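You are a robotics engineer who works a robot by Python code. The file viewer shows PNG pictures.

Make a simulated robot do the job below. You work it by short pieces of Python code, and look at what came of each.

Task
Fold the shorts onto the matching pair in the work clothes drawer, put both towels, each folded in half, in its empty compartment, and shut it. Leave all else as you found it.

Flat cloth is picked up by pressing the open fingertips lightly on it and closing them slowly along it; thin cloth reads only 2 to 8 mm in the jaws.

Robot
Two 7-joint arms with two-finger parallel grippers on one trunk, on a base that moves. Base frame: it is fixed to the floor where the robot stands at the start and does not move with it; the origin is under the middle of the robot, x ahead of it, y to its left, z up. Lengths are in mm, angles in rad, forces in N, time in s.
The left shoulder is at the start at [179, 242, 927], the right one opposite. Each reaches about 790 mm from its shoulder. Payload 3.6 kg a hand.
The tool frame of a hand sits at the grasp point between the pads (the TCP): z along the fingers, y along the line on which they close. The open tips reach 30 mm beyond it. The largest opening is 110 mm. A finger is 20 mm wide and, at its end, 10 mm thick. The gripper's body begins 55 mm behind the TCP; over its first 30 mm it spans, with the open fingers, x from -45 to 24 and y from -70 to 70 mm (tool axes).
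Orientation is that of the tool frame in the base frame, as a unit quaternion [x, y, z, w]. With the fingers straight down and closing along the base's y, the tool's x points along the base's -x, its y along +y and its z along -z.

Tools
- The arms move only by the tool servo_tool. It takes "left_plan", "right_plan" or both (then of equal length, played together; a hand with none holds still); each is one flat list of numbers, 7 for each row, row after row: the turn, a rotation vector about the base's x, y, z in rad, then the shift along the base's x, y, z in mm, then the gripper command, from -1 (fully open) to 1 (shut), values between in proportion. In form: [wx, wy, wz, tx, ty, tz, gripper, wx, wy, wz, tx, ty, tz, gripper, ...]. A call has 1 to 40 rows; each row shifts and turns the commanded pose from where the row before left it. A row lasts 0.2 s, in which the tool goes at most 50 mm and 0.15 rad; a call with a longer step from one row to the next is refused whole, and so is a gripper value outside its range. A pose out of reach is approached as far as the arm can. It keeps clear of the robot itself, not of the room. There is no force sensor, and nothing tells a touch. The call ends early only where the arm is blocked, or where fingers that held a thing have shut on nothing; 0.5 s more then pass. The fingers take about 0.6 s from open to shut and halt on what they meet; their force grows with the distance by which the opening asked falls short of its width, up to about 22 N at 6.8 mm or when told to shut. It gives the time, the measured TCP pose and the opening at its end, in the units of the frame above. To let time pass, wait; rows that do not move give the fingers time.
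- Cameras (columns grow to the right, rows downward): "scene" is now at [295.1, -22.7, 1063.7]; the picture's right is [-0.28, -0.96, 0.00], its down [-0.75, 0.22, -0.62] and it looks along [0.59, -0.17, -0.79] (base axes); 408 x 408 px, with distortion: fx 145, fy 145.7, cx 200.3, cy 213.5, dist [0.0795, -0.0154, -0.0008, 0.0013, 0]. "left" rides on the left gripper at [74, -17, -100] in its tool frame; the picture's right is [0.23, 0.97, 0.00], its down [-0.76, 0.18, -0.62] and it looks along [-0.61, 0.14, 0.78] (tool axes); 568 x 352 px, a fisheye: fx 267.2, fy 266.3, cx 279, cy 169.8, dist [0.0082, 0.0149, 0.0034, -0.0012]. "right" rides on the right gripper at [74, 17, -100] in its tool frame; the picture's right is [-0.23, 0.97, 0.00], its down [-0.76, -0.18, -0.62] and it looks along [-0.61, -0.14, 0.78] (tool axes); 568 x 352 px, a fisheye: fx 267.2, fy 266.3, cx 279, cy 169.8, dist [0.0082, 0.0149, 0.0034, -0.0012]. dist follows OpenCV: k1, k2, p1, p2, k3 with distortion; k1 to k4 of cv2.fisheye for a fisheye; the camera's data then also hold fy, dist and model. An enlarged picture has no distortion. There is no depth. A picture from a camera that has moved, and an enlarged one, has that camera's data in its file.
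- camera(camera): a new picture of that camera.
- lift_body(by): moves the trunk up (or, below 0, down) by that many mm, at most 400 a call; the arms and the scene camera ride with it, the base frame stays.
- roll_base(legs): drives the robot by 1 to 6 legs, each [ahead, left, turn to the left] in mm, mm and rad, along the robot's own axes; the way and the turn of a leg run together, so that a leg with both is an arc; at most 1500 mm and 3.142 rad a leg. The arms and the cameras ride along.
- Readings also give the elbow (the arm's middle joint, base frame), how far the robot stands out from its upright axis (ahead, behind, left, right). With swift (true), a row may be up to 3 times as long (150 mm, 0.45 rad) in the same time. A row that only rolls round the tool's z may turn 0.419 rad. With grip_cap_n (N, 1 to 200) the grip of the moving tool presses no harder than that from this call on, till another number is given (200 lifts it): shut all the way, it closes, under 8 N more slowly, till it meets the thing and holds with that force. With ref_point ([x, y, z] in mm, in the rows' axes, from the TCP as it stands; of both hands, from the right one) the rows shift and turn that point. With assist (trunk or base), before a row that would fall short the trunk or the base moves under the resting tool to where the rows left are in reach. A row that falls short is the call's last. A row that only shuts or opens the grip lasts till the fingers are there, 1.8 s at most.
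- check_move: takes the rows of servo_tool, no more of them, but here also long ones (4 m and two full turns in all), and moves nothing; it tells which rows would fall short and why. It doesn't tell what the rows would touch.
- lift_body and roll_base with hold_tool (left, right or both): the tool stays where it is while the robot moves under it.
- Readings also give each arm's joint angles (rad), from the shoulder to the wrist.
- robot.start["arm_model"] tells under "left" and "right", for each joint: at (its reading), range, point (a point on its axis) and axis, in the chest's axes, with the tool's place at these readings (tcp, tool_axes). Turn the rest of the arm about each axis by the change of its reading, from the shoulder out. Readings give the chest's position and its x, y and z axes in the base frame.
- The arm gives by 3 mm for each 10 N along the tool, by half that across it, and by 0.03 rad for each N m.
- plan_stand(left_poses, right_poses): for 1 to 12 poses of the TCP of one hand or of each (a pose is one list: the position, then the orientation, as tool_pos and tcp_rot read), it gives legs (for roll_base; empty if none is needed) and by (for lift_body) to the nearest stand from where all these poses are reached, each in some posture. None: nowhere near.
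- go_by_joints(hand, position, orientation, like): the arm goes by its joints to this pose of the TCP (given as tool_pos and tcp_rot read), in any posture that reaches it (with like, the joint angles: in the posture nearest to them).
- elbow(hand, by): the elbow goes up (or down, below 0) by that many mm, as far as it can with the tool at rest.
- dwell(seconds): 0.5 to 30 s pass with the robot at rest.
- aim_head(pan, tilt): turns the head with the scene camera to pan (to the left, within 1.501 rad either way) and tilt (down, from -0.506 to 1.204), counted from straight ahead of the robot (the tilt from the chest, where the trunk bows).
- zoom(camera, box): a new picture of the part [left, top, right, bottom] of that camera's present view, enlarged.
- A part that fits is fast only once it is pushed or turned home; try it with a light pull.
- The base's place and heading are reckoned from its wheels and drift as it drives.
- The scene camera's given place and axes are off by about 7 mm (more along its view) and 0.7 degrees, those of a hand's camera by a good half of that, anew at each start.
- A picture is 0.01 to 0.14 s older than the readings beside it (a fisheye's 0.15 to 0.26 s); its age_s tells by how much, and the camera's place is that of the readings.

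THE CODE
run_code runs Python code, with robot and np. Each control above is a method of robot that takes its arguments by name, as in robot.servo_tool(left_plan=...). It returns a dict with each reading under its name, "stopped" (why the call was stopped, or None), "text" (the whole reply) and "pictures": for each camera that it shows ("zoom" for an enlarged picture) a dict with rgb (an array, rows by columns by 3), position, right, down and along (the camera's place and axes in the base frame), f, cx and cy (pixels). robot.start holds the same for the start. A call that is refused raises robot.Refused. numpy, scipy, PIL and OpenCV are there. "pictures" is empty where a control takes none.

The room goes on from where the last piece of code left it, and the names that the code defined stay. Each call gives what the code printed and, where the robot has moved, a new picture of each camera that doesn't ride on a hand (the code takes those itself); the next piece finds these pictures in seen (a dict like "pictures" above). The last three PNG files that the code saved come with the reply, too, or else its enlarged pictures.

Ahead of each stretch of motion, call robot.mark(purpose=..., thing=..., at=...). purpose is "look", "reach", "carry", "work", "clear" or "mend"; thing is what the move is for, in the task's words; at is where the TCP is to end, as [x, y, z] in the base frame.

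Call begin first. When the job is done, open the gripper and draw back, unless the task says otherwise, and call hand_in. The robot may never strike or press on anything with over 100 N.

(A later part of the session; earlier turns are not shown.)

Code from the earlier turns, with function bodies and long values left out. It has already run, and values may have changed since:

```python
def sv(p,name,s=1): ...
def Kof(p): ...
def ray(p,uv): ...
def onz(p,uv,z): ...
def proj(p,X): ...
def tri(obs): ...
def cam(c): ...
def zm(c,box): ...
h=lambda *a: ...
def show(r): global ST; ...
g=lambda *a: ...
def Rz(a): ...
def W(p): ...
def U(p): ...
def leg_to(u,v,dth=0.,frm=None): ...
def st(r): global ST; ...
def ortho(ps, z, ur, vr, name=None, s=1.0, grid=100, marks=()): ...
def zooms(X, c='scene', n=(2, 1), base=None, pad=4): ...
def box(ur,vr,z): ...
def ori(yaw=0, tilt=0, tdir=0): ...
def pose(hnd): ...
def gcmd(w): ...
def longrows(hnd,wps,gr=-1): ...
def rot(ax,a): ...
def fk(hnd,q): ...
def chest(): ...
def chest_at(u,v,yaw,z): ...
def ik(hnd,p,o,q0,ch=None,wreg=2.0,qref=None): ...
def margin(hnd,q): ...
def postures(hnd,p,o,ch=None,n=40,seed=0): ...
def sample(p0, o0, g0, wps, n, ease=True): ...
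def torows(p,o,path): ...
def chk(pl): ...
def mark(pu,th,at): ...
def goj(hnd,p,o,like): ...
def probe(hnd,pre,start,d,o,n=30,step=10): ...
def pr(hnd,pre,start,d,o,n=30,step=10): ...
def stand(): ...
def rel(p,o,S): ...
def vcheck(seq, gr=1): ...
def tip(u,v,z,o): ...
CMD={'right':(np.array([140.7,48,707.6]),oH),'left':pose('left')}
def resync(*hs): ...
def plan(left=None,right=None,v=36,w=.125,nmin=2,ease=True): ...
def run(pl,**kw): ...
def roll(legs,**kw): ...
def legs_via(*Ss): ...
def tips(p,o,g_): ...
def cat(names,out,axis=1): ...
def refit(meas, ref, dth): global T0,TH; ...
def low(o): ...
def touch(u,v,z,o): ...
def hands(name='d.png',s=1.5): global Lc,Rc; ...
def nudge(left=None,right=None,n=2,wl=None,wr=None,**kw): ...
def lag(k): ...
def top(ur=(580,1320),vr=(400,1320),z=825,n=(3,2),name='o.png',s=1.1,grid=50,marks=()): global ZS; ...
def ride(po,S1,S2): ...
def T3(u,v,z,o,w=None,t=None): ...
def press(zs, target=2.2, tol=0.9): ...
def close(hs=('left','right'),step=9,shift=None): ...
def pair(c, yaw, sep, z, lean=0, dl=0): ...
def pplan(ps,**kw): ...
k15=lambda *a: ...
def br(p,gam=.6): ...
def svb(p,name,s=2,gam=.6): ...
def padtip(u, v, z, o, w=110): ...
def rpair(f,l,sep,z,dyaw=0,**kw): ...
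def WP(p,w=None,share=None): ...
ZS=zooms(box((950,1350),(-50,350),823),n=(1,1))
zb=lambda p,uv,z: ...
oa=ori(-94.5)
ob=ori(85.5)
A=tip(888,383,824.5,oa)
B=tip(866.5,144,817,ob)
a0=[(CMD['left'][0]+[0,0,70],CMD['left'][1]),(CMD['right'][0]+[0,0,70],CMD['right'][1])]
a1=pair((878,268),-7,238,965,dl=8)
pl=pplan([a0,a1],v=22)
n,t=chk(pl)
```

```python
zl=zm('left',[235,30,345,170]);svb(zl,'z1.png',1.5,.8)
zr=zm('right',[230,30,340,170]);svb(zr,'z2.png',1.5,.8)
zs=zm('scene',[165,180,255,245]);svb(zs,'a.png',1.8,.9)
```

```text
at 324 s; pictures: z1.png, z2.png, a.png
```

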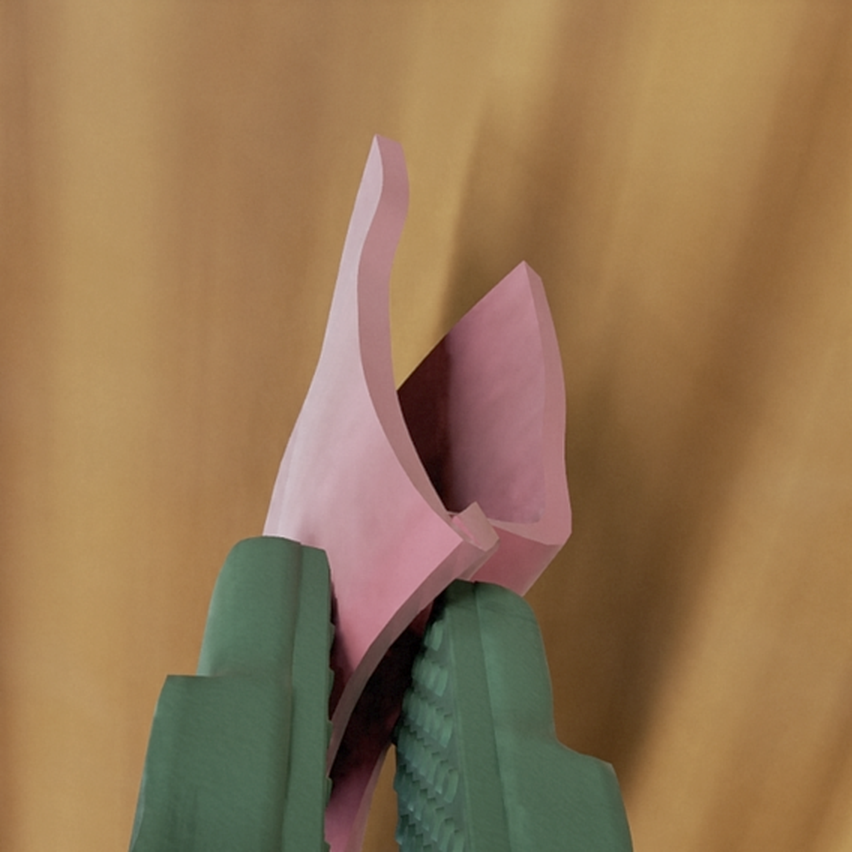

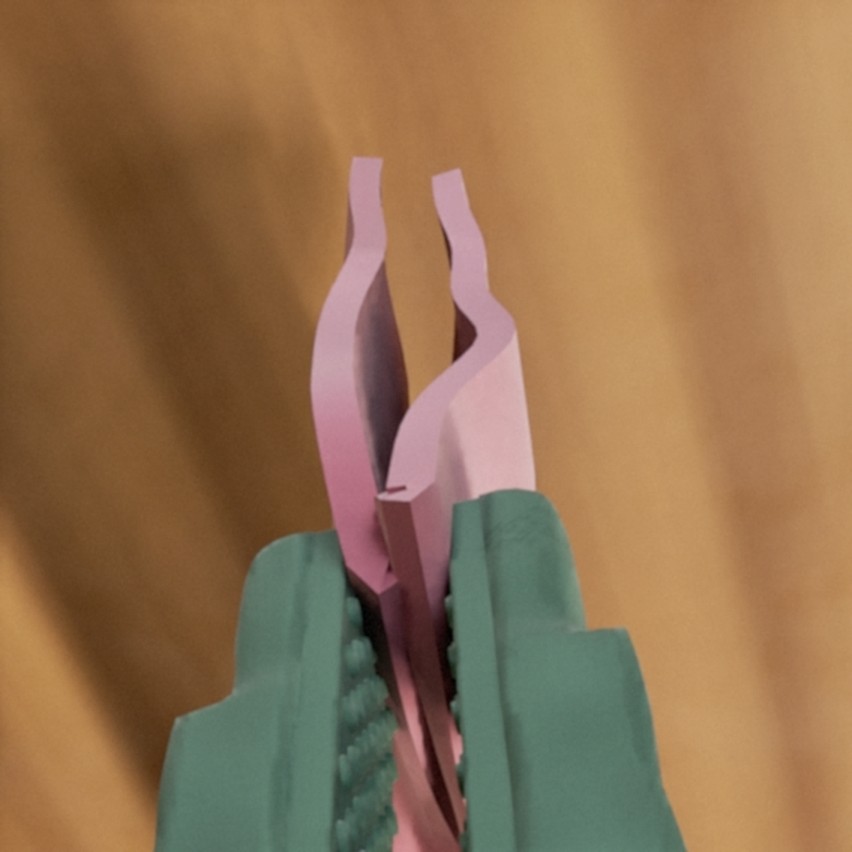

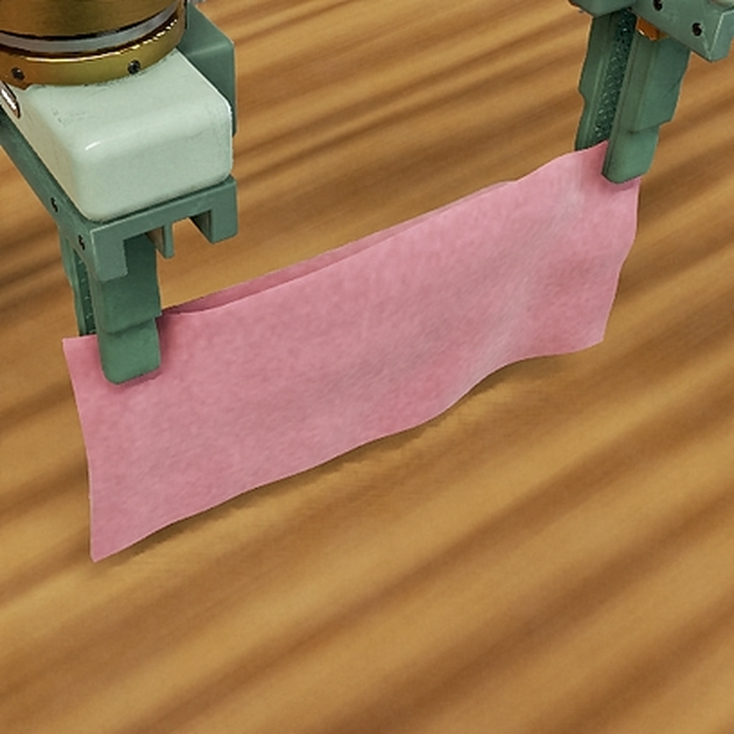

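```python
for S in [(-130,-142,0),(-100,-142,0),(-70,-142,0)]:
    seq=[]
    c=rpair(520,0,238,965,dl=8);seq.append((stand(),c[0],c[1]))
    for u,z,le in [(500,900,0),(520,790,0),(490,755,2),(445,715,2),(405,688,0),(400,800,0)]:
        a,b=pair((u,-142),0,238,z,lean=le,dl=7);seq.append((S,a,b))
    print(S,vcheck(seq)[:300])
    for t0,t1 in [(15,30),(25,35),(35,35),(35,45)]:
        s2=seq+[(S,tip(280,10,830,ori(-90,t0/2,0)),None),(S,tip(170,48,815,ori(-90,t0,0)),None),(S,tip(180,48,755,ori(-90,t0,0)),None),(S,tip(390,48,755,ori(-90,(t0+t1)/2,0)),None),(S,tip(600,48,755,ori(-90,t1,0)),None)]
        print('   ',t0,t1,vcheck(s2)[:250])
```

```text
(-130, -142, 0) every row is in reach
    15 30 left hand would fall short: row 9, 10 (row 9: joint 4 at its end (1 is at the shoulder); short by 52.0 mm and 0.07 rad; another posture of the arm reaches the last pose; with assist the robot looks for a place from which the rows are in reach)
    25 35 left hand would fall short: row 9, 10 (row 9: joint 4 at its end (1 is at the shoulder); short by 73.0 mm and 0.122 rad; another posture of the arm reaches the last pose; with assist the robot looks for a place from which the rows are in reach)
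    35 35 left hand would fall short: row 9, 10, 11 (row 9: joint 4 at its end (1 is at the shoulder); short by 90.0 mm and 0.227 rad; another posture of the arm reaches the last pose; with assist the robot looks for a place from which the rows are in reach)
    35 45 left hand would fall short: row 9, 10, 11 (row 9: joint 4 at its end (1 is at the shoulder); short by 90.0 mm and 0.227 rad; another posture of the arm reaches the last pose; with assist the robot looks for a place from which the rows are in reach)
(-100, -142, 0) every row is in reach
    15 30 left hand would fall short: row 9, 10, 11 (row 9: joint 4 at its end (1 is at the shoulder); short by 78.0 mm and 0.087 rad; another posture of the arm reaches the last pose; with assist the robot looks for a place from which the rows are in reach)
    25 35 left hand would fall short: row 9, 10, 11 (row 9: joint 4 at its end (1 is at the shoulder); short by 97.0 mm and 0.157 rad; another posture of the arm reaches the last pose; with assist the robot looks for a place from which the rows are in reach)
    35 35 left hand would fall short: row 9, 10, 11 (row 9: joint 4 at its end (1 is at the shoulder); short by 112.0 mm and 0.279 rad; another posture of the arm reaches the last pose; with assist the robot looks for a place from which the rows are in reach)
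    35 45 left hand would fall short: row 9, 10, 11 (row 9: joint 4 at its end (1 is at the shoulder); short by 112.0 mm and 0.279 rad; another posture of the arm reaches the last pose; with assist the robot looks for a place from which the rows are in reach)
(-70, -142, 0) every row is in reach
    15 30 left hand would fall short: row 9, 10, 11 (row 9: joint 4 at its end (1 is at the shoulder); short by 102.0 mm and 0.105 rad; another posture of the arm reaches the last pose; with assist the robot looks for a place from which the rows are in reach)
    25 35 left hand would fall short: row 9, 10, 11 (row 9: joint 4 at its end (1 is at the shoulder); short by 120.0 mm and 0.209 rad; another posture of the arm reaches the last pose; with assist the robot looks for a place from which the rows are in reach)
    35 35 left hand would fall short: row 8, 9, 10, 11 (row 8: joint 4 at its end (1 is at the shoulder); short by 8.0 mm and 0.017 rad; another posture of the arm reaches the last pose; with assist the robot looks for a place from which the rows are in reach)
    35 45 left hand would fall short: row 8, 9, 10, 11 (row 8: joint 4 at its end (1 is at the shoulder); short by 8.0 mm and 0.017 rad; another posture of the arm reaches the last pose; with assist the robot looks for a place from which the rows are in reach)
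at 324 s; pictures: scene
```

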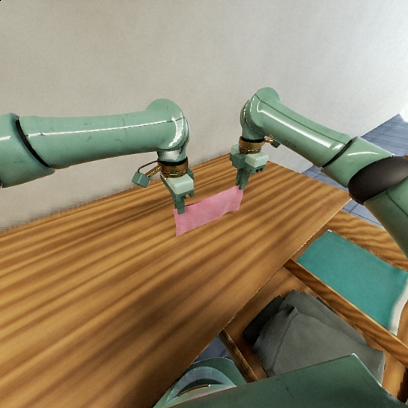

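```python
def layseq(S):
    c=rpair(520,0,238,965,dl=8);seq=[(stand(),c[0],c[1])]
    for u,z,le in [(500,900,0),(520,790,0),(490,755,2),(445,715,2),(405,688,0),(400,810,0)]:
        a,b=pair((u,-142),0,238,z,lean=le,dl=7);seq.append((S,a,b))
    return seq
for S in [(-130,-100,0),(-130,-50,0),(-170,-142,0),(-170,-80,0),(-200,-142,0)]:
    seq=layseq(S);print(S,vcheck(seq)[:200])
    for t0,t1 in [(0,30),(10,40)]:
        s2=seq+[(S,tip(280,10,830,ori(-90,t0/2,0)),None),(S,tip(170,48,815,ori(-90,t0,0)),None),(S,tip(180,48,760,ori(-90,t0,0)),None),(S,tip(390,48,760,ori(-90,(t0+t1)/2,0)),None),(S,tip(595,48,760,ori(-90,t1,0)),None)]
        print('  L ',t0,t1,vcheck(s2)[:150])
        s2=seq+[(S,tip(400,280,900,ori(-90)),tip(280,-120,830,ori(90,t0/2,0))),(S,None,tip(170,30,815,ori(90,t0,0))),(S,None,tip(180,30,760,ori(90,t0,0))),(S,None,tip(390,30,760,ori(90,(t0+t1)/2,0))),(S,None,tip(595,30,760,ori(90,t1,0)))]
        print('  R ',t0,t1,vcheck(s2)[:150])
```

```text
(-130, -100, 0) every row is in reach
  L  0 30 every row is in reach
  R  0 30 right hand would fall short: row 12 (row 12: joint 2 at its end (1 is at the shoulder); short by 115.0 mm and 0.14 rad; no clear posture reaches the l
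  L  10 40 left hand would fall short: row 9, 10 (row 9: joint 4 at its end (1 is at the shoulder); short by 24.0 mm and 0.017 rad; another posture of the arm re
  R  10 40 right hand would fall short: row 12 (row 12: joint 2 at its end (1 is at the shoulder); short by 84.0 mm and 0.122 rad; no clear posture reaches the l
(-130, -50, 0) left hand would fall short: row 3 (row 3: the arm is stretched; short by 22.0 mm and 0.0 rad; another posture of the arm reaches the last pose; with assist the robot looks for a place from which the r
  L  0 30 left hand would fall short: row 3 (row 3: the arm is stretched; short by 22.0 mm and 0.0 rad; another posture of the arm reaches the last pose; with a
  R  0 30 left hand would fall short: row 3 (row 3: the arm is stretched; short by 22.0 mm and 0.0 rad; another posture of the arm reaches the last pose; with a
  L  10 40 left hand would fall short: row 3 (row 3: the arm is stretched; short by 22.0 mm and 0.0 rad; another posture of the arm reaches the last pose; with a
  R  10 40 left hand would fall short: row 3 (row 3: the arm is stretched; short by 22.0 mm and 0.0 rad; another posture of the arm reaches the last pose; with a
(-170, -142, 0) left hand would fall short: row 3 (row 3: the arm is stretched; short by 62.0 mm and 0.0 rad; another posture of the arm reaches the last pose; with assist the robot looks for a place from which the r
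  L  0 30 left hand would fall short: row 3 (row 3: the arm is stretched; short by 62.0 mm and 0.0 rad; another posture of the arm reaches the last pose; with a
  R  0 30 left hand would fall short: row 3 (row 3: the arm is stretched; short by 62.0 mm and 0.0 rad; another posture of the arm reaches the last pose; with a
  L  10 40 left hand would fall short: row 3, 9 (row 3: the arm is stretched; short by 62.0 mm and 0.0 rad; another posture of the arm reaches the last pose; wit
  R  10 40 left hand would fall short: row 3 (row 3: the arm is stretched; short by 62.0 mm and 0.0 rad; another posture of the arm reaches the last pose; with a
(-170, -80, 0) left hand would fall short: row 2, 3, 4 (row 2: the arm is stretched; short by 7.0 mm and 0.0 rad; another posture of the arm reaches the last pose; with assist the robot looks for a place from which 
  L  0 30 left hand would fall short: row 2, 3, 4 (row 2: the arm is stretched; short by 7.0 mm and 0.0 rad; another posture of the arm reaches the last pose; w
  R  0 30 left hand would fall short: row 2, 3, 4 (row 2: the arm is stretched; short by 7.0 mm and 0.0 rad; another posture of the arm reaches the last pose; w
  L  10 40 left hand would fall short: row 2, 3, 4 (row 2: the arm is stretched; short by 7.0 mm and 0.0 rad; another posture of the arm reaches the last pose; w
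  R  10 40 left hand would fall short: row 2, 3, 4 (row 2: the arm is stretched; short by 7.0 mm and 0.0 rad; another posture of the arm reaches the last pose; w
(-200, -142, 0) left hand would fall short: row 2, 3, 4, 5 (row 2: the arm is stretched; short by 21.0 mm and 0.0 rad; another posture of the arm reaches the last pose; with assist the robot looks for a place from wh
  L  0 30 left hand would fall short: row 2, 3, 4, 5, 12 (row 2: the arm is stretched; short by 21.0 mm and 0.0 rad; the last pose is in reach with the trunk mo
  R  0 30 left hand would fall short: row 2, 3, 4, 5 (row 2: the arm is stretched; short by 21.0 mm and 0.0 rad; another posture of the arm reaches the last pos
  L  10 40 left hand would fall short: row 2, 3, 4, 5 (row 2: the arm is stretched; short by 21.0 mm and 0.0 rad; another posture of the arm reaches the last pos
  R  10 40 left hand would fall short: row 2, 3, 4, 5 (row 2: the arm is stretched; short by 21.0 mm and 0.0 rad; another posture of the arm reaches the last pos
at 324 s; pictures: scene
```

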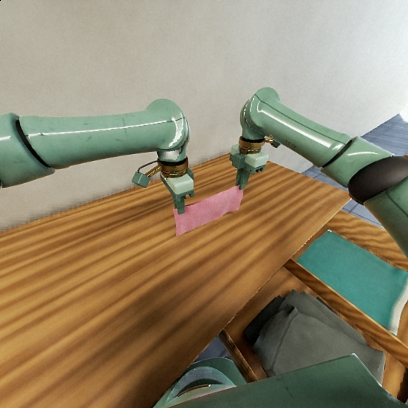

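```python
mark('carry','pink towel',(400,-330,995))
r=roll(legs_via((-30,630,0),(-128,-95,0)))
print(stand())
st(robot.aim_head(pan=0.0,tilt=0.85))
top(ur=(100,750),vr=(-450,200),z=664,n=(2,2),name='o.png',s=1.5)
ortho(ZS,778,(100,750),(-450,200),'o2.png',s=1.5,grid=50)
hands()
```

```text
t 330.9 stop None base [-113.944 -106.923] 0.027 chest [ -40.24  -107.839 1135.3  ]
  left [ 400.171 -116.385 1003.4  ] z [-0.001 -0.002 -1.   ] y [ 0.943  0.334 -0.002] w 9.9 q [ 1.951  0.112 -1.62   1.388  2.375 -1.918  0.637] el [ 281.  148. 1187.]
  right [ 480.91  -338.672  994.1  ] z [-0.007  0.004 -1.   ] y [-0.941 -0.339  0.005] w 8.4 q [ 1.653  0.632 -1.199  1.382  2.295 -2.347 -0.307] el [ 255. -505. 1111.]
(np.float64(-113.94440502603202), np.float64(-106.92261224225274), np.float64(1.5469860468532226))
t 332.1 stop None base [-113.896 -106.61 ] 0.027 chest [ -40.308 -107.445 1135.3  ]
  left [ 399.823 -115.531 1003.2  ] z [-0.001 -0.002 -1.   ] y [ 0.943  0.334 -0.002] w 9.9 q [ 1.951  0.112 -1.62   1.388  2.375 -1.918  0.637] el [ 281.  149. 1187.]
  right [ 480.907 -338.063  994.4  ] z [-0.007  0.004 -1.   ] y [-0.94  -0.341  0.005] w 8.4 q [ 1.653  0.632 -1.199  1.382  2.295 -2.347 -0.307] el [ 256. -504. 1111.]
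at 332 s; pictures: scene, o.png, o2.png, d.png
```

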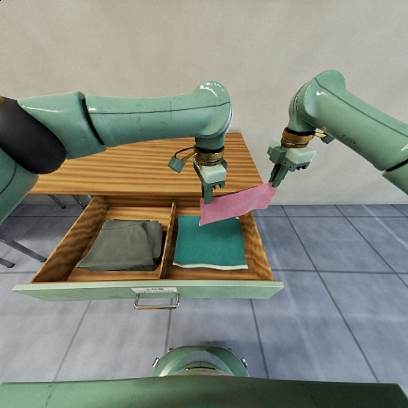

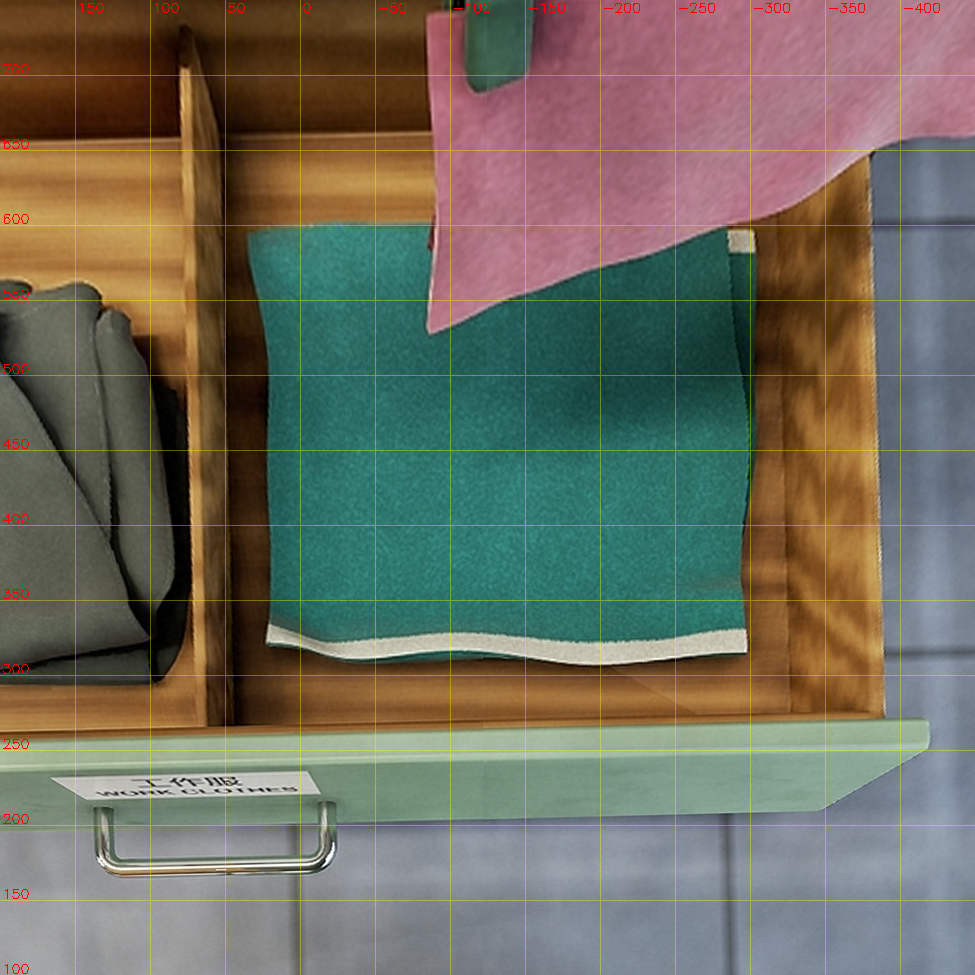

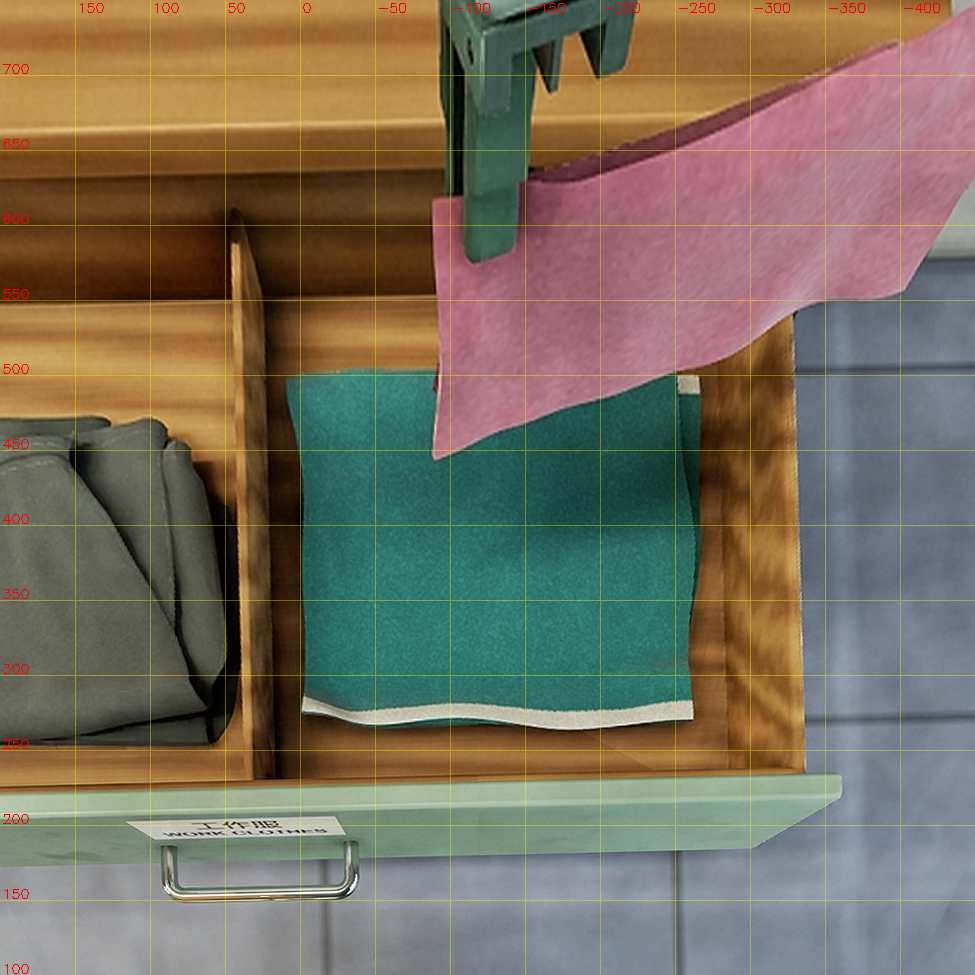

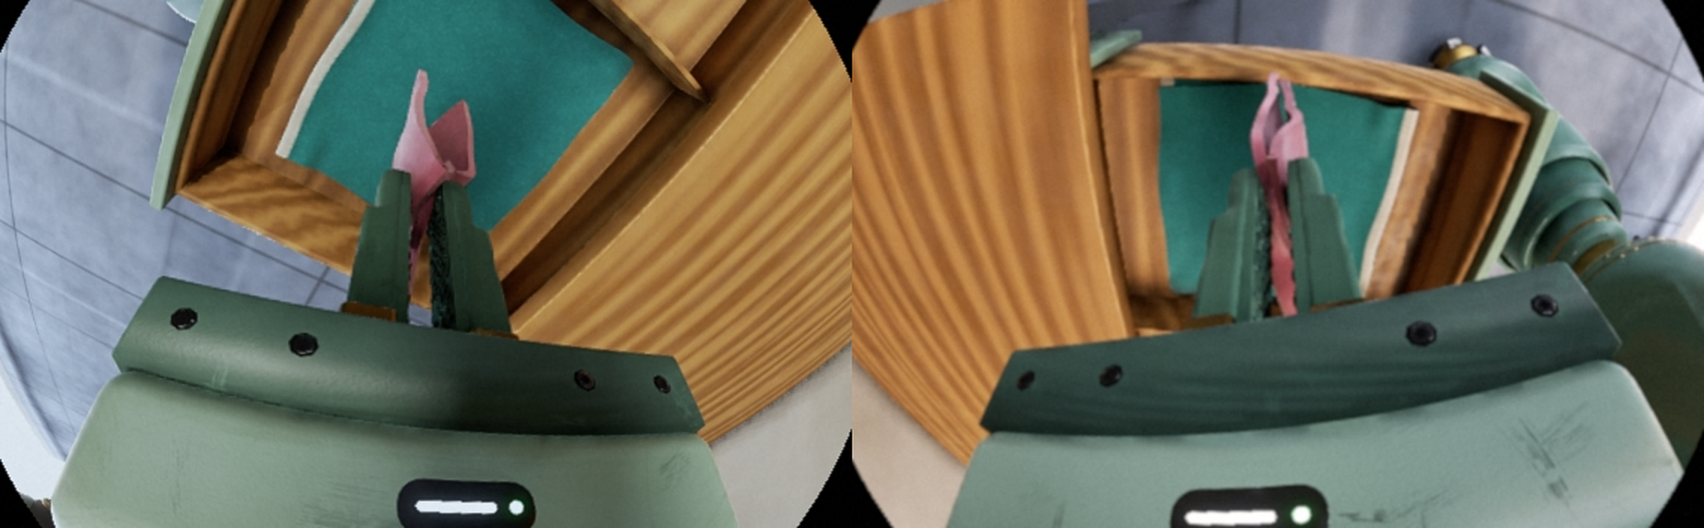

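```python
refit((457,-131),(442,-134),0.02)
print(stand(),pose('left')[0],pose('right')[0])
ps=[pair(c,y,238,z,lean=le,dl=8) for c,y,z,le in [((485,-175),9,905,3),((528,-143),1,830,7),((522,-140),0,786,10),((482,-140),0,752,12),((437,-140),0,713,10),((396,-140),0,688,7)]]
pl=pplan(ps,v=24)
n,t=chk(pl);print(n,t)
for i in range(0,n,2): print(np.round(pl[1]['left'][i][0]),np.round(pl[1]['right'][i][0]))
if 'every row' in t:
    mark('carry','pink towel',ps[-1][1][0])
    r=run(pl)
    hands()
    top(ur=(200,700),vr=(-380,120),z=672,n=(2,2),name='o.png',s=1.8)
```

```text
(np.float64(-128.29434708254544), np.float64(-98.19777976756991), np.float64(0.40107045659157664)) [ 385.144 -117.391 1003.2  ] [ 461.762 -341.5    994.4  ]
18 every row is in reach
[ 393. -112.  999.] [ 466. -337.  990.]
[427. -85. 977.] [ 484. -316.  968.]
[460. -61. 948.] [ 500. -296.  940.]
[496. -40. 914.] [ 516. -277.  906.]
[522. -25. 873.] [ 526. -263.  865.]
[517. -21. 824.] [ 517. -259.  816.]
[479. -21. 792.] [ 479. -259.  784.]
[441. -21. 757.] [ 441. -259.  749.]
[401. -21. 731.] [ 401. -259.  723.]
t 336.1 stop None base [-128.294  -98.198] 0.007 chest [ -54.95  -100.435 1135.3  ]
  left [391.042 -19.936 725.7  ] z [ 0.124  0.004 -0.992] y [ 0.992 -0.     0.124] w 9.9 q [ 1.365  0.346 -1.7    1.459  1.504 -1.463  0.077] el [ 239.  222. 1008.]
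  right [ 392.196 -258.002  718.4  ] z [ 0.127 -0.002 -0.992] y [-0.992 -0.004 -0.127] w 8.1 q [ 1.07   0.545 -1.29   1.559  1.377 -1.66  -0.091] el [ 186. -478.  957.]
  miss left [-1.302  1.064 -0.076] rot 0.004 rows 18
  miss right [-0.148  0.998  0.624] rot 0.007 rows 18
at 336 s; pictures: scene, d.png, o.png
```

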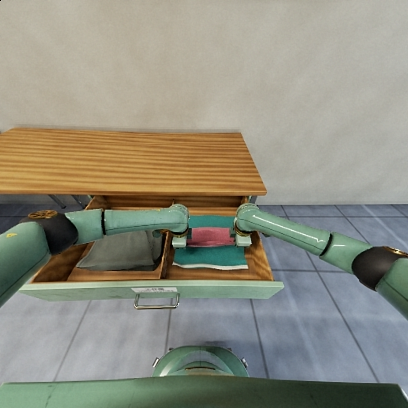

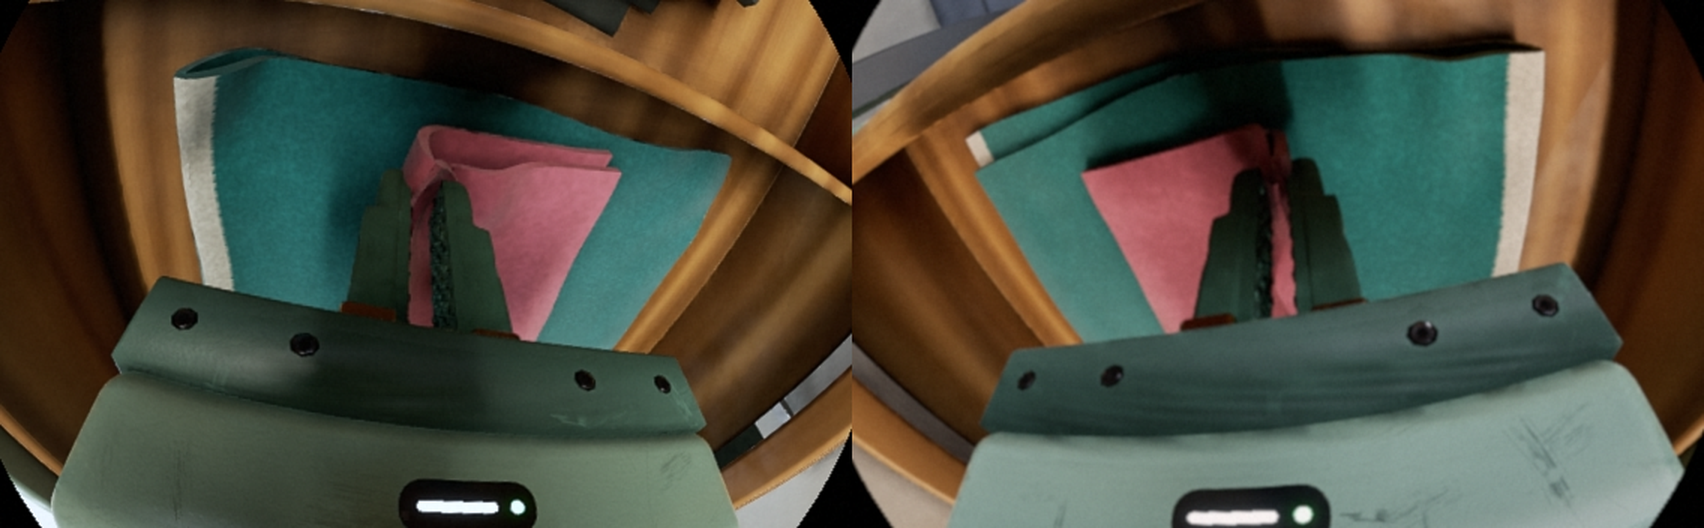

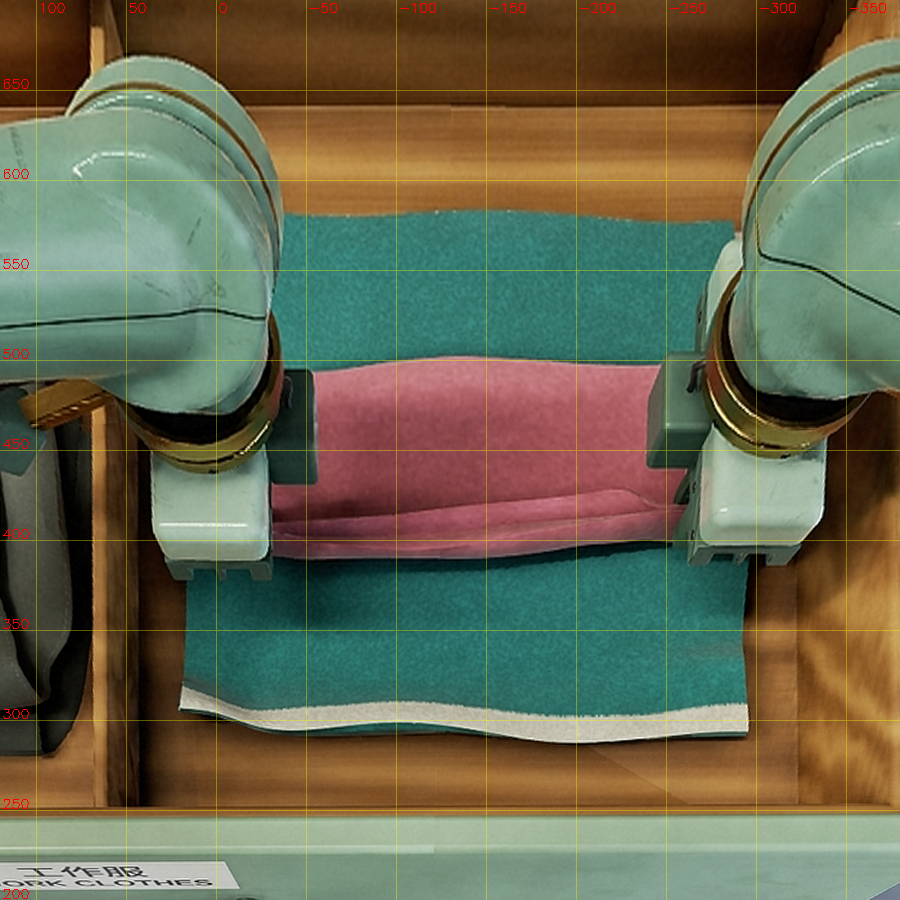

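```python
a0=WP(pair((358,-140),0,238,687,lean=6,dl=8),70,4.0)
a1=WP(pair((345,-140),0,238,735,lean=4,dl=8),70,2.5)
pl=pplan([a0,a1],v=20)
n,t=chk(pl);print(n,t)
for i in range(0,n): print(np.round(pl[1]['right'][i][0]),round(pl[0]['right'][i][6],2))
if 'every row' in t:
    mark('clear','pink towel',a1[1][0])
    r=run(pl)
    hands()
    top(ur=(200,700),vr=(-380,120),z=675,n=(2,2),name='o.png',s=1.8)
```

```text
8 every row is in reach
[ 388. -259.  718.] 0.87
[ 378. -259.  717.] 0.6
[ 368. -259.  717.] 0.28
[ 360. -259.  717.] -0.03
[ 353. -259.  718.] -0.27
[ 348. -259.  732.] -0.27
[ 344. -259.  754.] -0.27
[ 343. -259.  765.] -0.27
t 338.1 stop None base [-128.28   -98.297] 0.007 chest [ -54.851 -100.42  1135.3  ]
  left [341.486 -19.892 772.8  ] z [ 0.072  0.001 -0.997] y [ 0.997 -0.003  0.072] w 70.2 q [ 1.449  0.431 -1.712  1.735  1.632 -1.599  0.276] el [ 241.  247. 1034.]
  right [ 342.561 -258.779  765.1  ] z [ 0.072 -0.002 -0.997] y [-0.997  0.003 -0.072] w 70.5 q [ 1.117  0.649 -1.312  1.833  1.553 -1.84   0.141] el [ 182. -507.  976.]
  miss left [-1.421  1.108 -0.127] rot 0.004 rows 8
  miss right [-0.346  0.221  0.173] rot 0.004 rows 8
at 338 s; pictures: scene, d.png, o.png
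```

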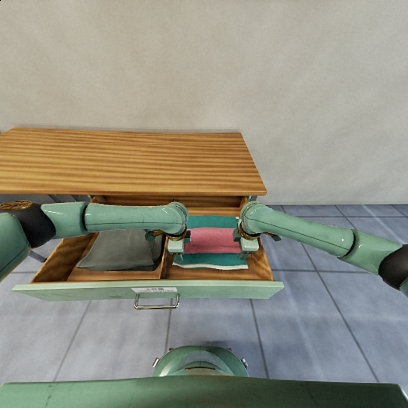

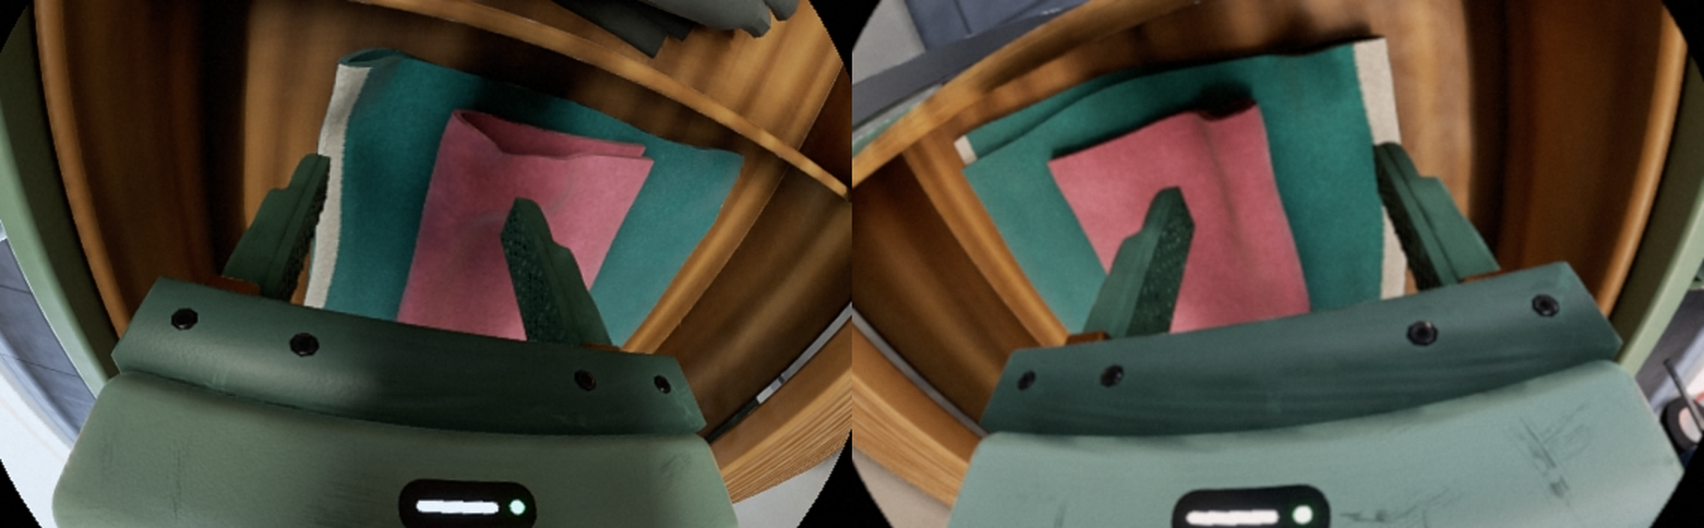

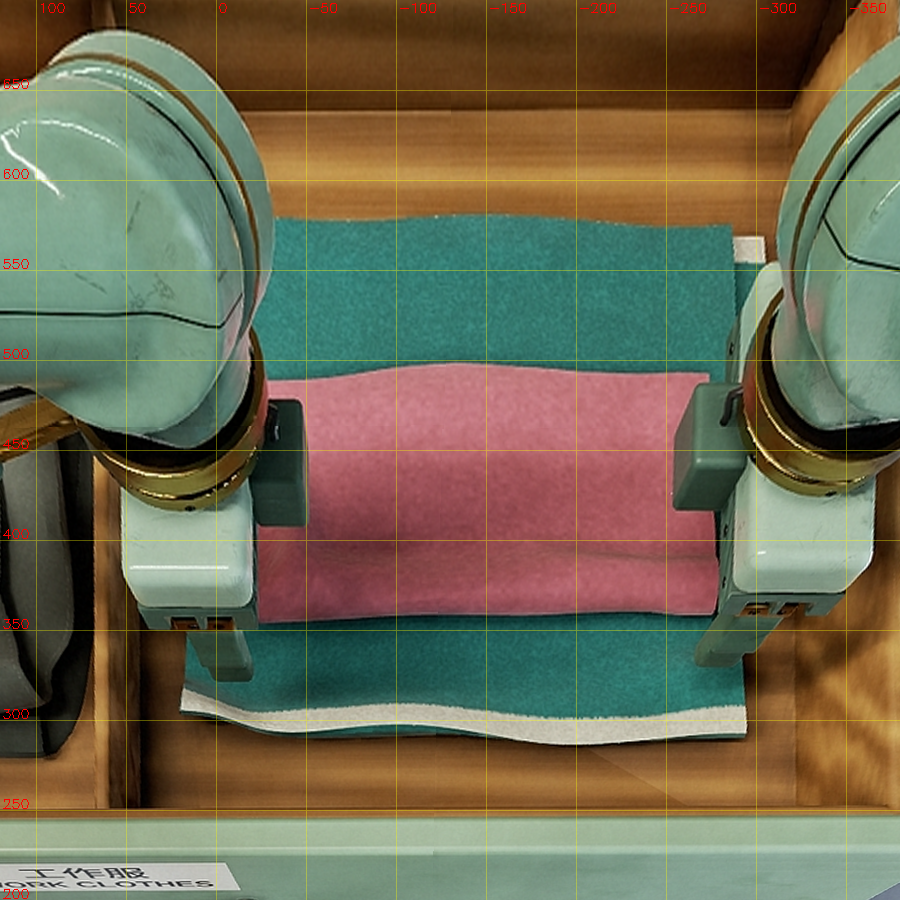

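```python
o0=ori(-90)
Lp=[tip(322,-10,815,ori(-90,2,0))+(50,None),tip(255,14,842,o0)+(15,None),tip(178,36,825,o0)+(0,None),tip(166,38,765,o0)+(0,None)]
Rp=[tip(335,-264,815,ori(90,2,0))+(70,None),tip(320,-285,865,ori(90))+(70,None),tip(305,-305,895,ori(90))+(70,None),tip(298,-315,905,ori(90))+(70,None)]
pl=plan(left=Lp,right=Rp,v=32)
n,t=chk(pl);print(n,t)
for i in range(0,n): print(np.round(pl[1]['left'][i][0]-[0,0,30]),round(pl[0]['left'][i][6],2),np.round(pl[1]['right'][i][0]))
```

```text
10 every row is in reach
[342. -20. 759.] -0.21 [ 342. -259.  781.]
[335. -16. 790.] -0.07 [ 339. -261.  813.]
[321. -10. 814.] 0.09 [ 334. -264.  844.]
[296.  -0. 832.] 0.38 [ 328. -272.  870.]
[261.  12. 842.] 0.67 [ 321. -283.  892.]
[224.  23. 840.] 0.82 [ 314. -293.  908.]
[188.  34. 831.] 0.94 [ 308. -301.  920.]
[173.  37. 815.] 1.0 [ 303. -308.  929.]
[167.  38. 783.] 1.0 [ 299. -313.  934.]
[166.  38. 765.] 1.0 [ 298. -315.  935.]
at 338 s; pictures: scene
```

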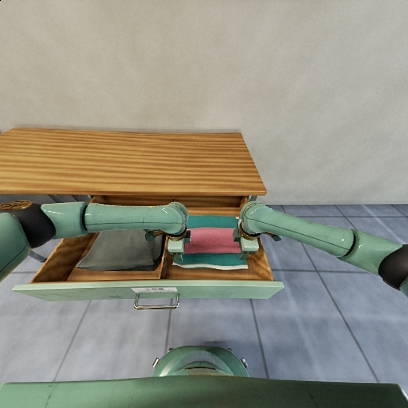

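```python
mark('reach','work clothes drawer',Lp[-1][0])
r=run(pl)
top(ur=(130,700),vr=(-400,480),z=680,n=(3,2),name='o.png',s=1.3)
hands()
```

```text
t 340.7 stop None base [-128.294  -98.198] 0.007 chest [ -55.063 -100.351 1135.3  ]
  left [165.321  38.807 794.8  ] z [ 0.  0. -1.] y [ 1.    -0.004  0.   ] w 0.0 q [ 1.468  0.684 -1.906  2.41   1.532 -1.696  0.749] el [ 206.  318. 1045.]
  right [ 297.822 -313.729  935.4  ] z [-0.001 -0.002 -1.   ] y [-1.    -0.002  0.001] w 70.5 q [ 1.534  0.922 -1.314  2.166  2.215 -2.112  0.375] el [ 173. -572. 1090.]
  miss left [-0.679  0.807 -0.2  ] rot 0.004 rows 10
  miss right [-0.178  1.271  0.4  ] rot 0.003 rows 10
at 341 s; pictures: scene, o.png, d.png
```

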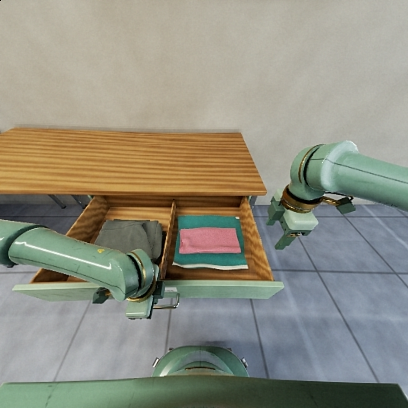

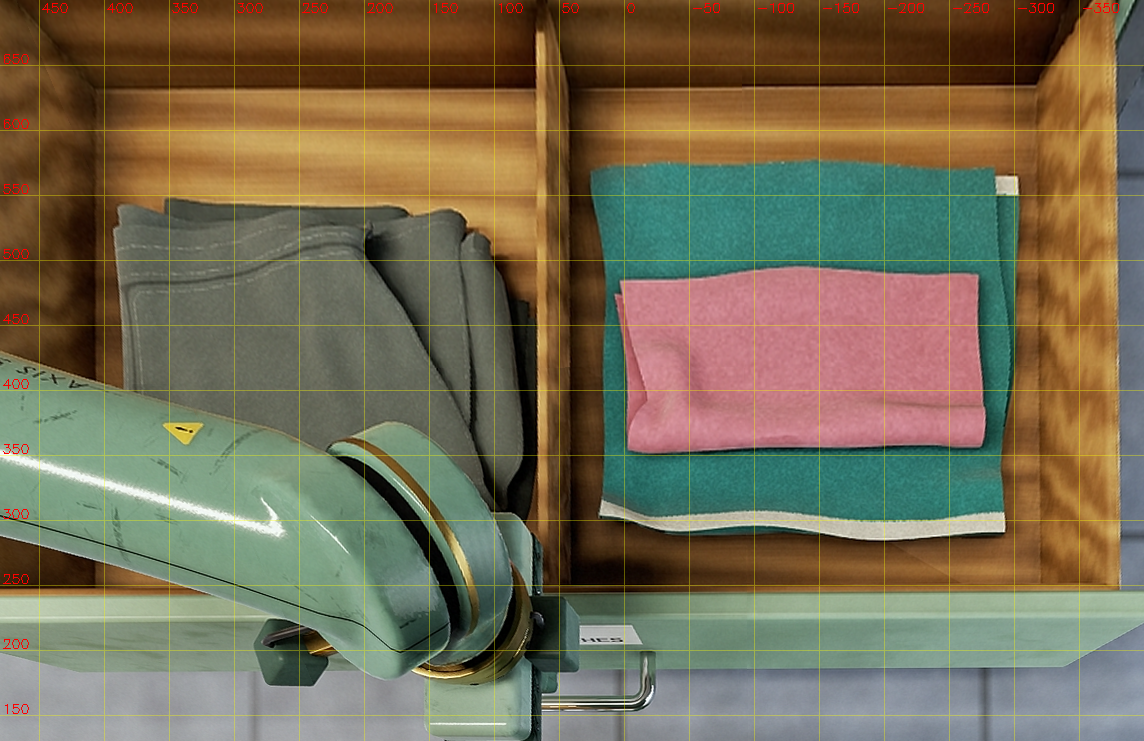

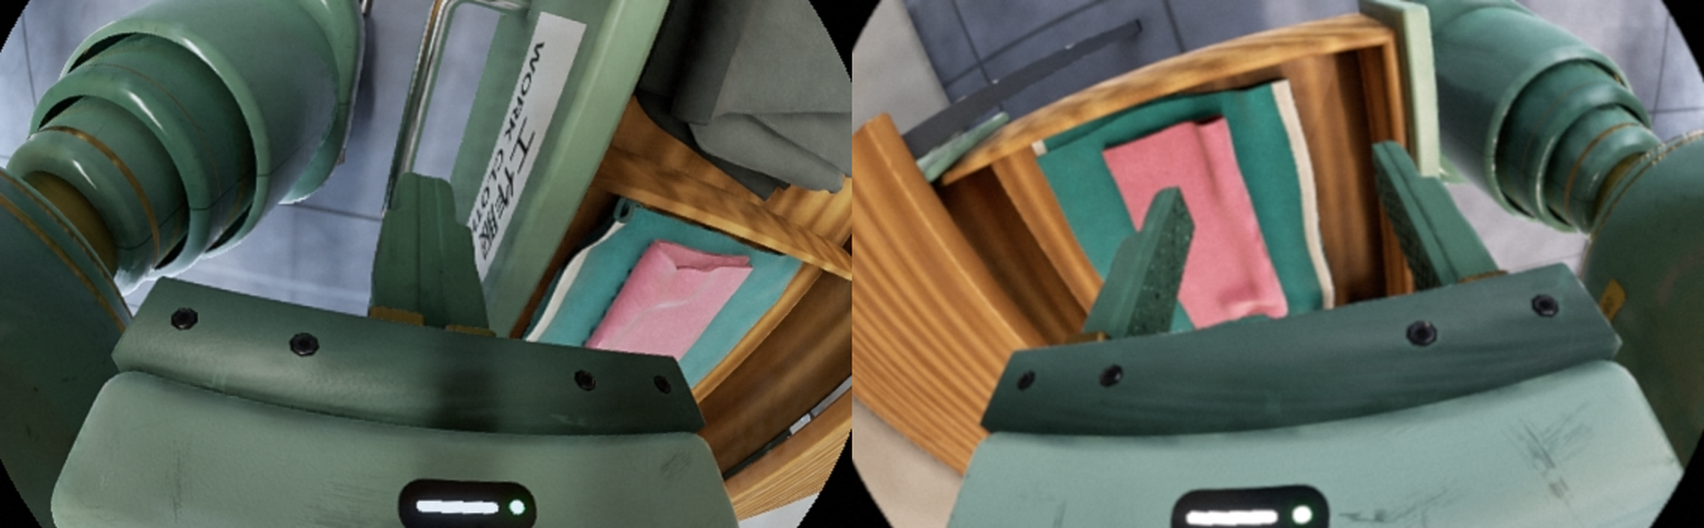

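```python
Lp=[tip(190,38,763,ori(-90,1,0))+(0,1.6),tip(380,38,762,ori(-90,14,0))+(0,None),tip(563,38,761,ori(-90,30,0))+(0,None)]
pl=plan(left=Lp,v=26)
n,t=chk(pl);print(n,t)
print([round(x[0][0]) for x in pl[1]['left']])
pe=plan(left=Lp+[tip(598,38,761,ori(-90,31,0))+(0,None)],v=26);print(chk(pe))
if 'every row' in t:
    mark('work','work clothes drawer',tip(585,38,761,ori(-90,30,0))[0])
    r=run(pl)
    hands()
    top(ur=(450,750),vr=(-450,550),z=790,n=(3,1),name='o.png',s=1.3)
```

```text
16 every row is in reach
[172, 185, 205, 230, 257, 287, 317, 347, 376, 403, 431, 458, 485, 513, 537, 548]
(17, 'every row is in reach')
t 344.5 stop None base [-128.28   -98.297] 0.007 chest [ -55.162 -100.365 1135.2  ]
  left [546.18   38.543 786.7  ] z [ 0.497  0.    -0.868] y [0.868 0.001 0.497] w 0.0 q [ 1.443  0.365 -1.616  1.183  1.203 -1.173 -0.204] el [ 247.  228. 1033.]
  right [ 297.699 -314.253  935.4  ] z [-0.001 -0.002 -1.   ] y [-1.    -0.002  0.001] w 70.5 q [ 1.534  0.923 -1.314  2.166  2.215 -2.112  0.374] el [ 173. -573. 1089.]
  miss left [-1.82   0.543 -0.281] rot 0.003 rows 16
at 344 s; pictures: scene, d.png, o.png
```

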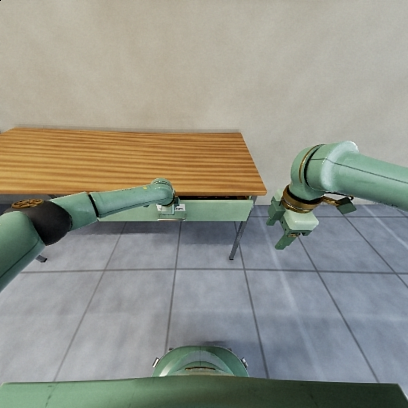

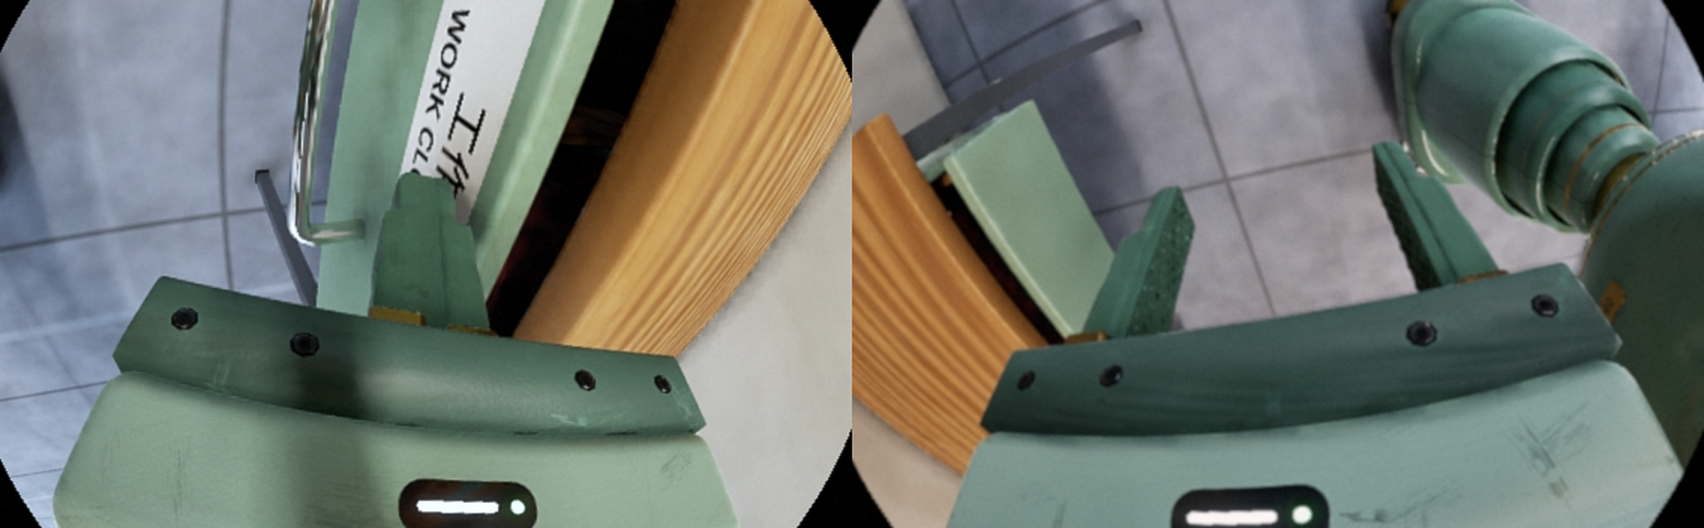

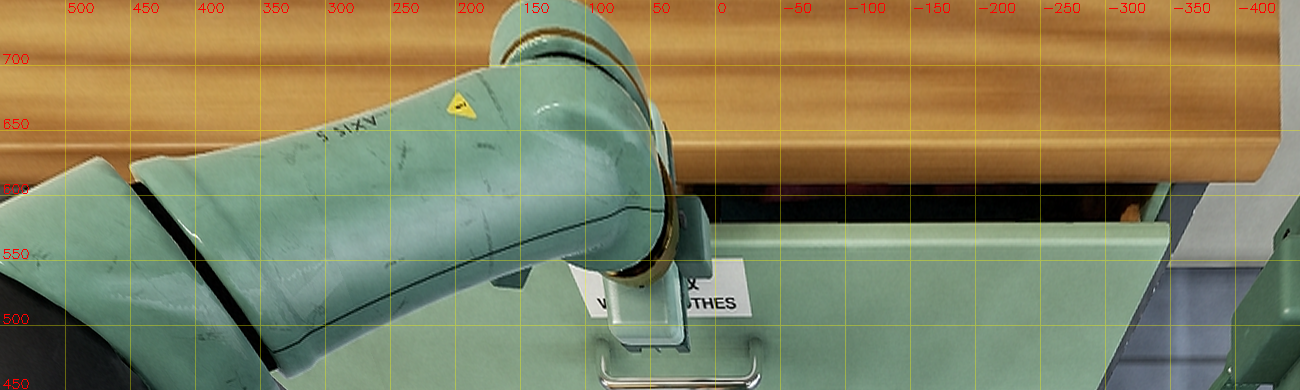

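```python
mark('work','work clothes drawer',CMD['left'][0]+[24,0,0])
r=nudge(left=np.array([22,0,0.]),n=3,wl=0)
for i in range(5):
    if lag('left')[0]<-4.0 or r.get('stopped'): break
    r=nudge(left=np.array([4,0,0.]),n=1,wl=0)
print(lag('left'),pose('left')[0]+30*pose('left')[1].apply([0,0,1]))
hands()
top(ur=(450,750),vr=(-450,550),z=790,n=(3,1),name='o.png',s=1.3)
svb(zm('right',[0,40,200,240]),'z2.png',1.4,.8)
```

```text
t 345.4 stop None base [-128.393  -98.213] 0.007 chest [ -55.716 -100.044 1135.2  ]
  left [567.491  38.708 787.   ] z [ 0.492  0.001 -0.87 ] y [0.87  0.005 0.492] w 0.0 q [ 1.443  0.3   -1.593  1.028  1.243 -1.127 -0.323] el [ 252.  207. 1033.]
  right [ 297.274 -314.115  935.2  ] z [ 0.    -0.003 -1.   ] y [-1.    -0.002 -0.   ] w 70.5 q [ 1.534  0.923 -1.314  2.166  2.215 -2.112  0.374] el [ 173. -572. 1089.]
  miss left [-2.509  0.708  0.019] rot 0.01 rows 3
t 345.9 stop None base [-128.591  -98.242] 0.007 chest [ -56.789 -100.306 1135.2  ]
  left [567.704  38.639 787.2  ] z [ 0.486  0.002 -0.874] y [0.874 0.005 0.486] w 0.0 q [ 1.443  0.291 -1.59   1.009  1.257 -1.131 -0.339] el [ 253.  204. 1033.]
  right [ 296.68  -314.204  936.1  ] z [ 0.    -0.003 -1.   ] y [-1.    -0.002 -0.   ] w 70.5 q [ 1.534  0.923 -1.314  2.166  2.213 -2.11   0.374] el [ 173. -572. 1090.]
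  miss left [-6.296  0.639  0.219] rot 0.017 rows 1
[-6.296  0.639  0.219] [582.276  38.698 760.977]
at 346 s; pictures: scene, d.png, o.png, z2.png
```

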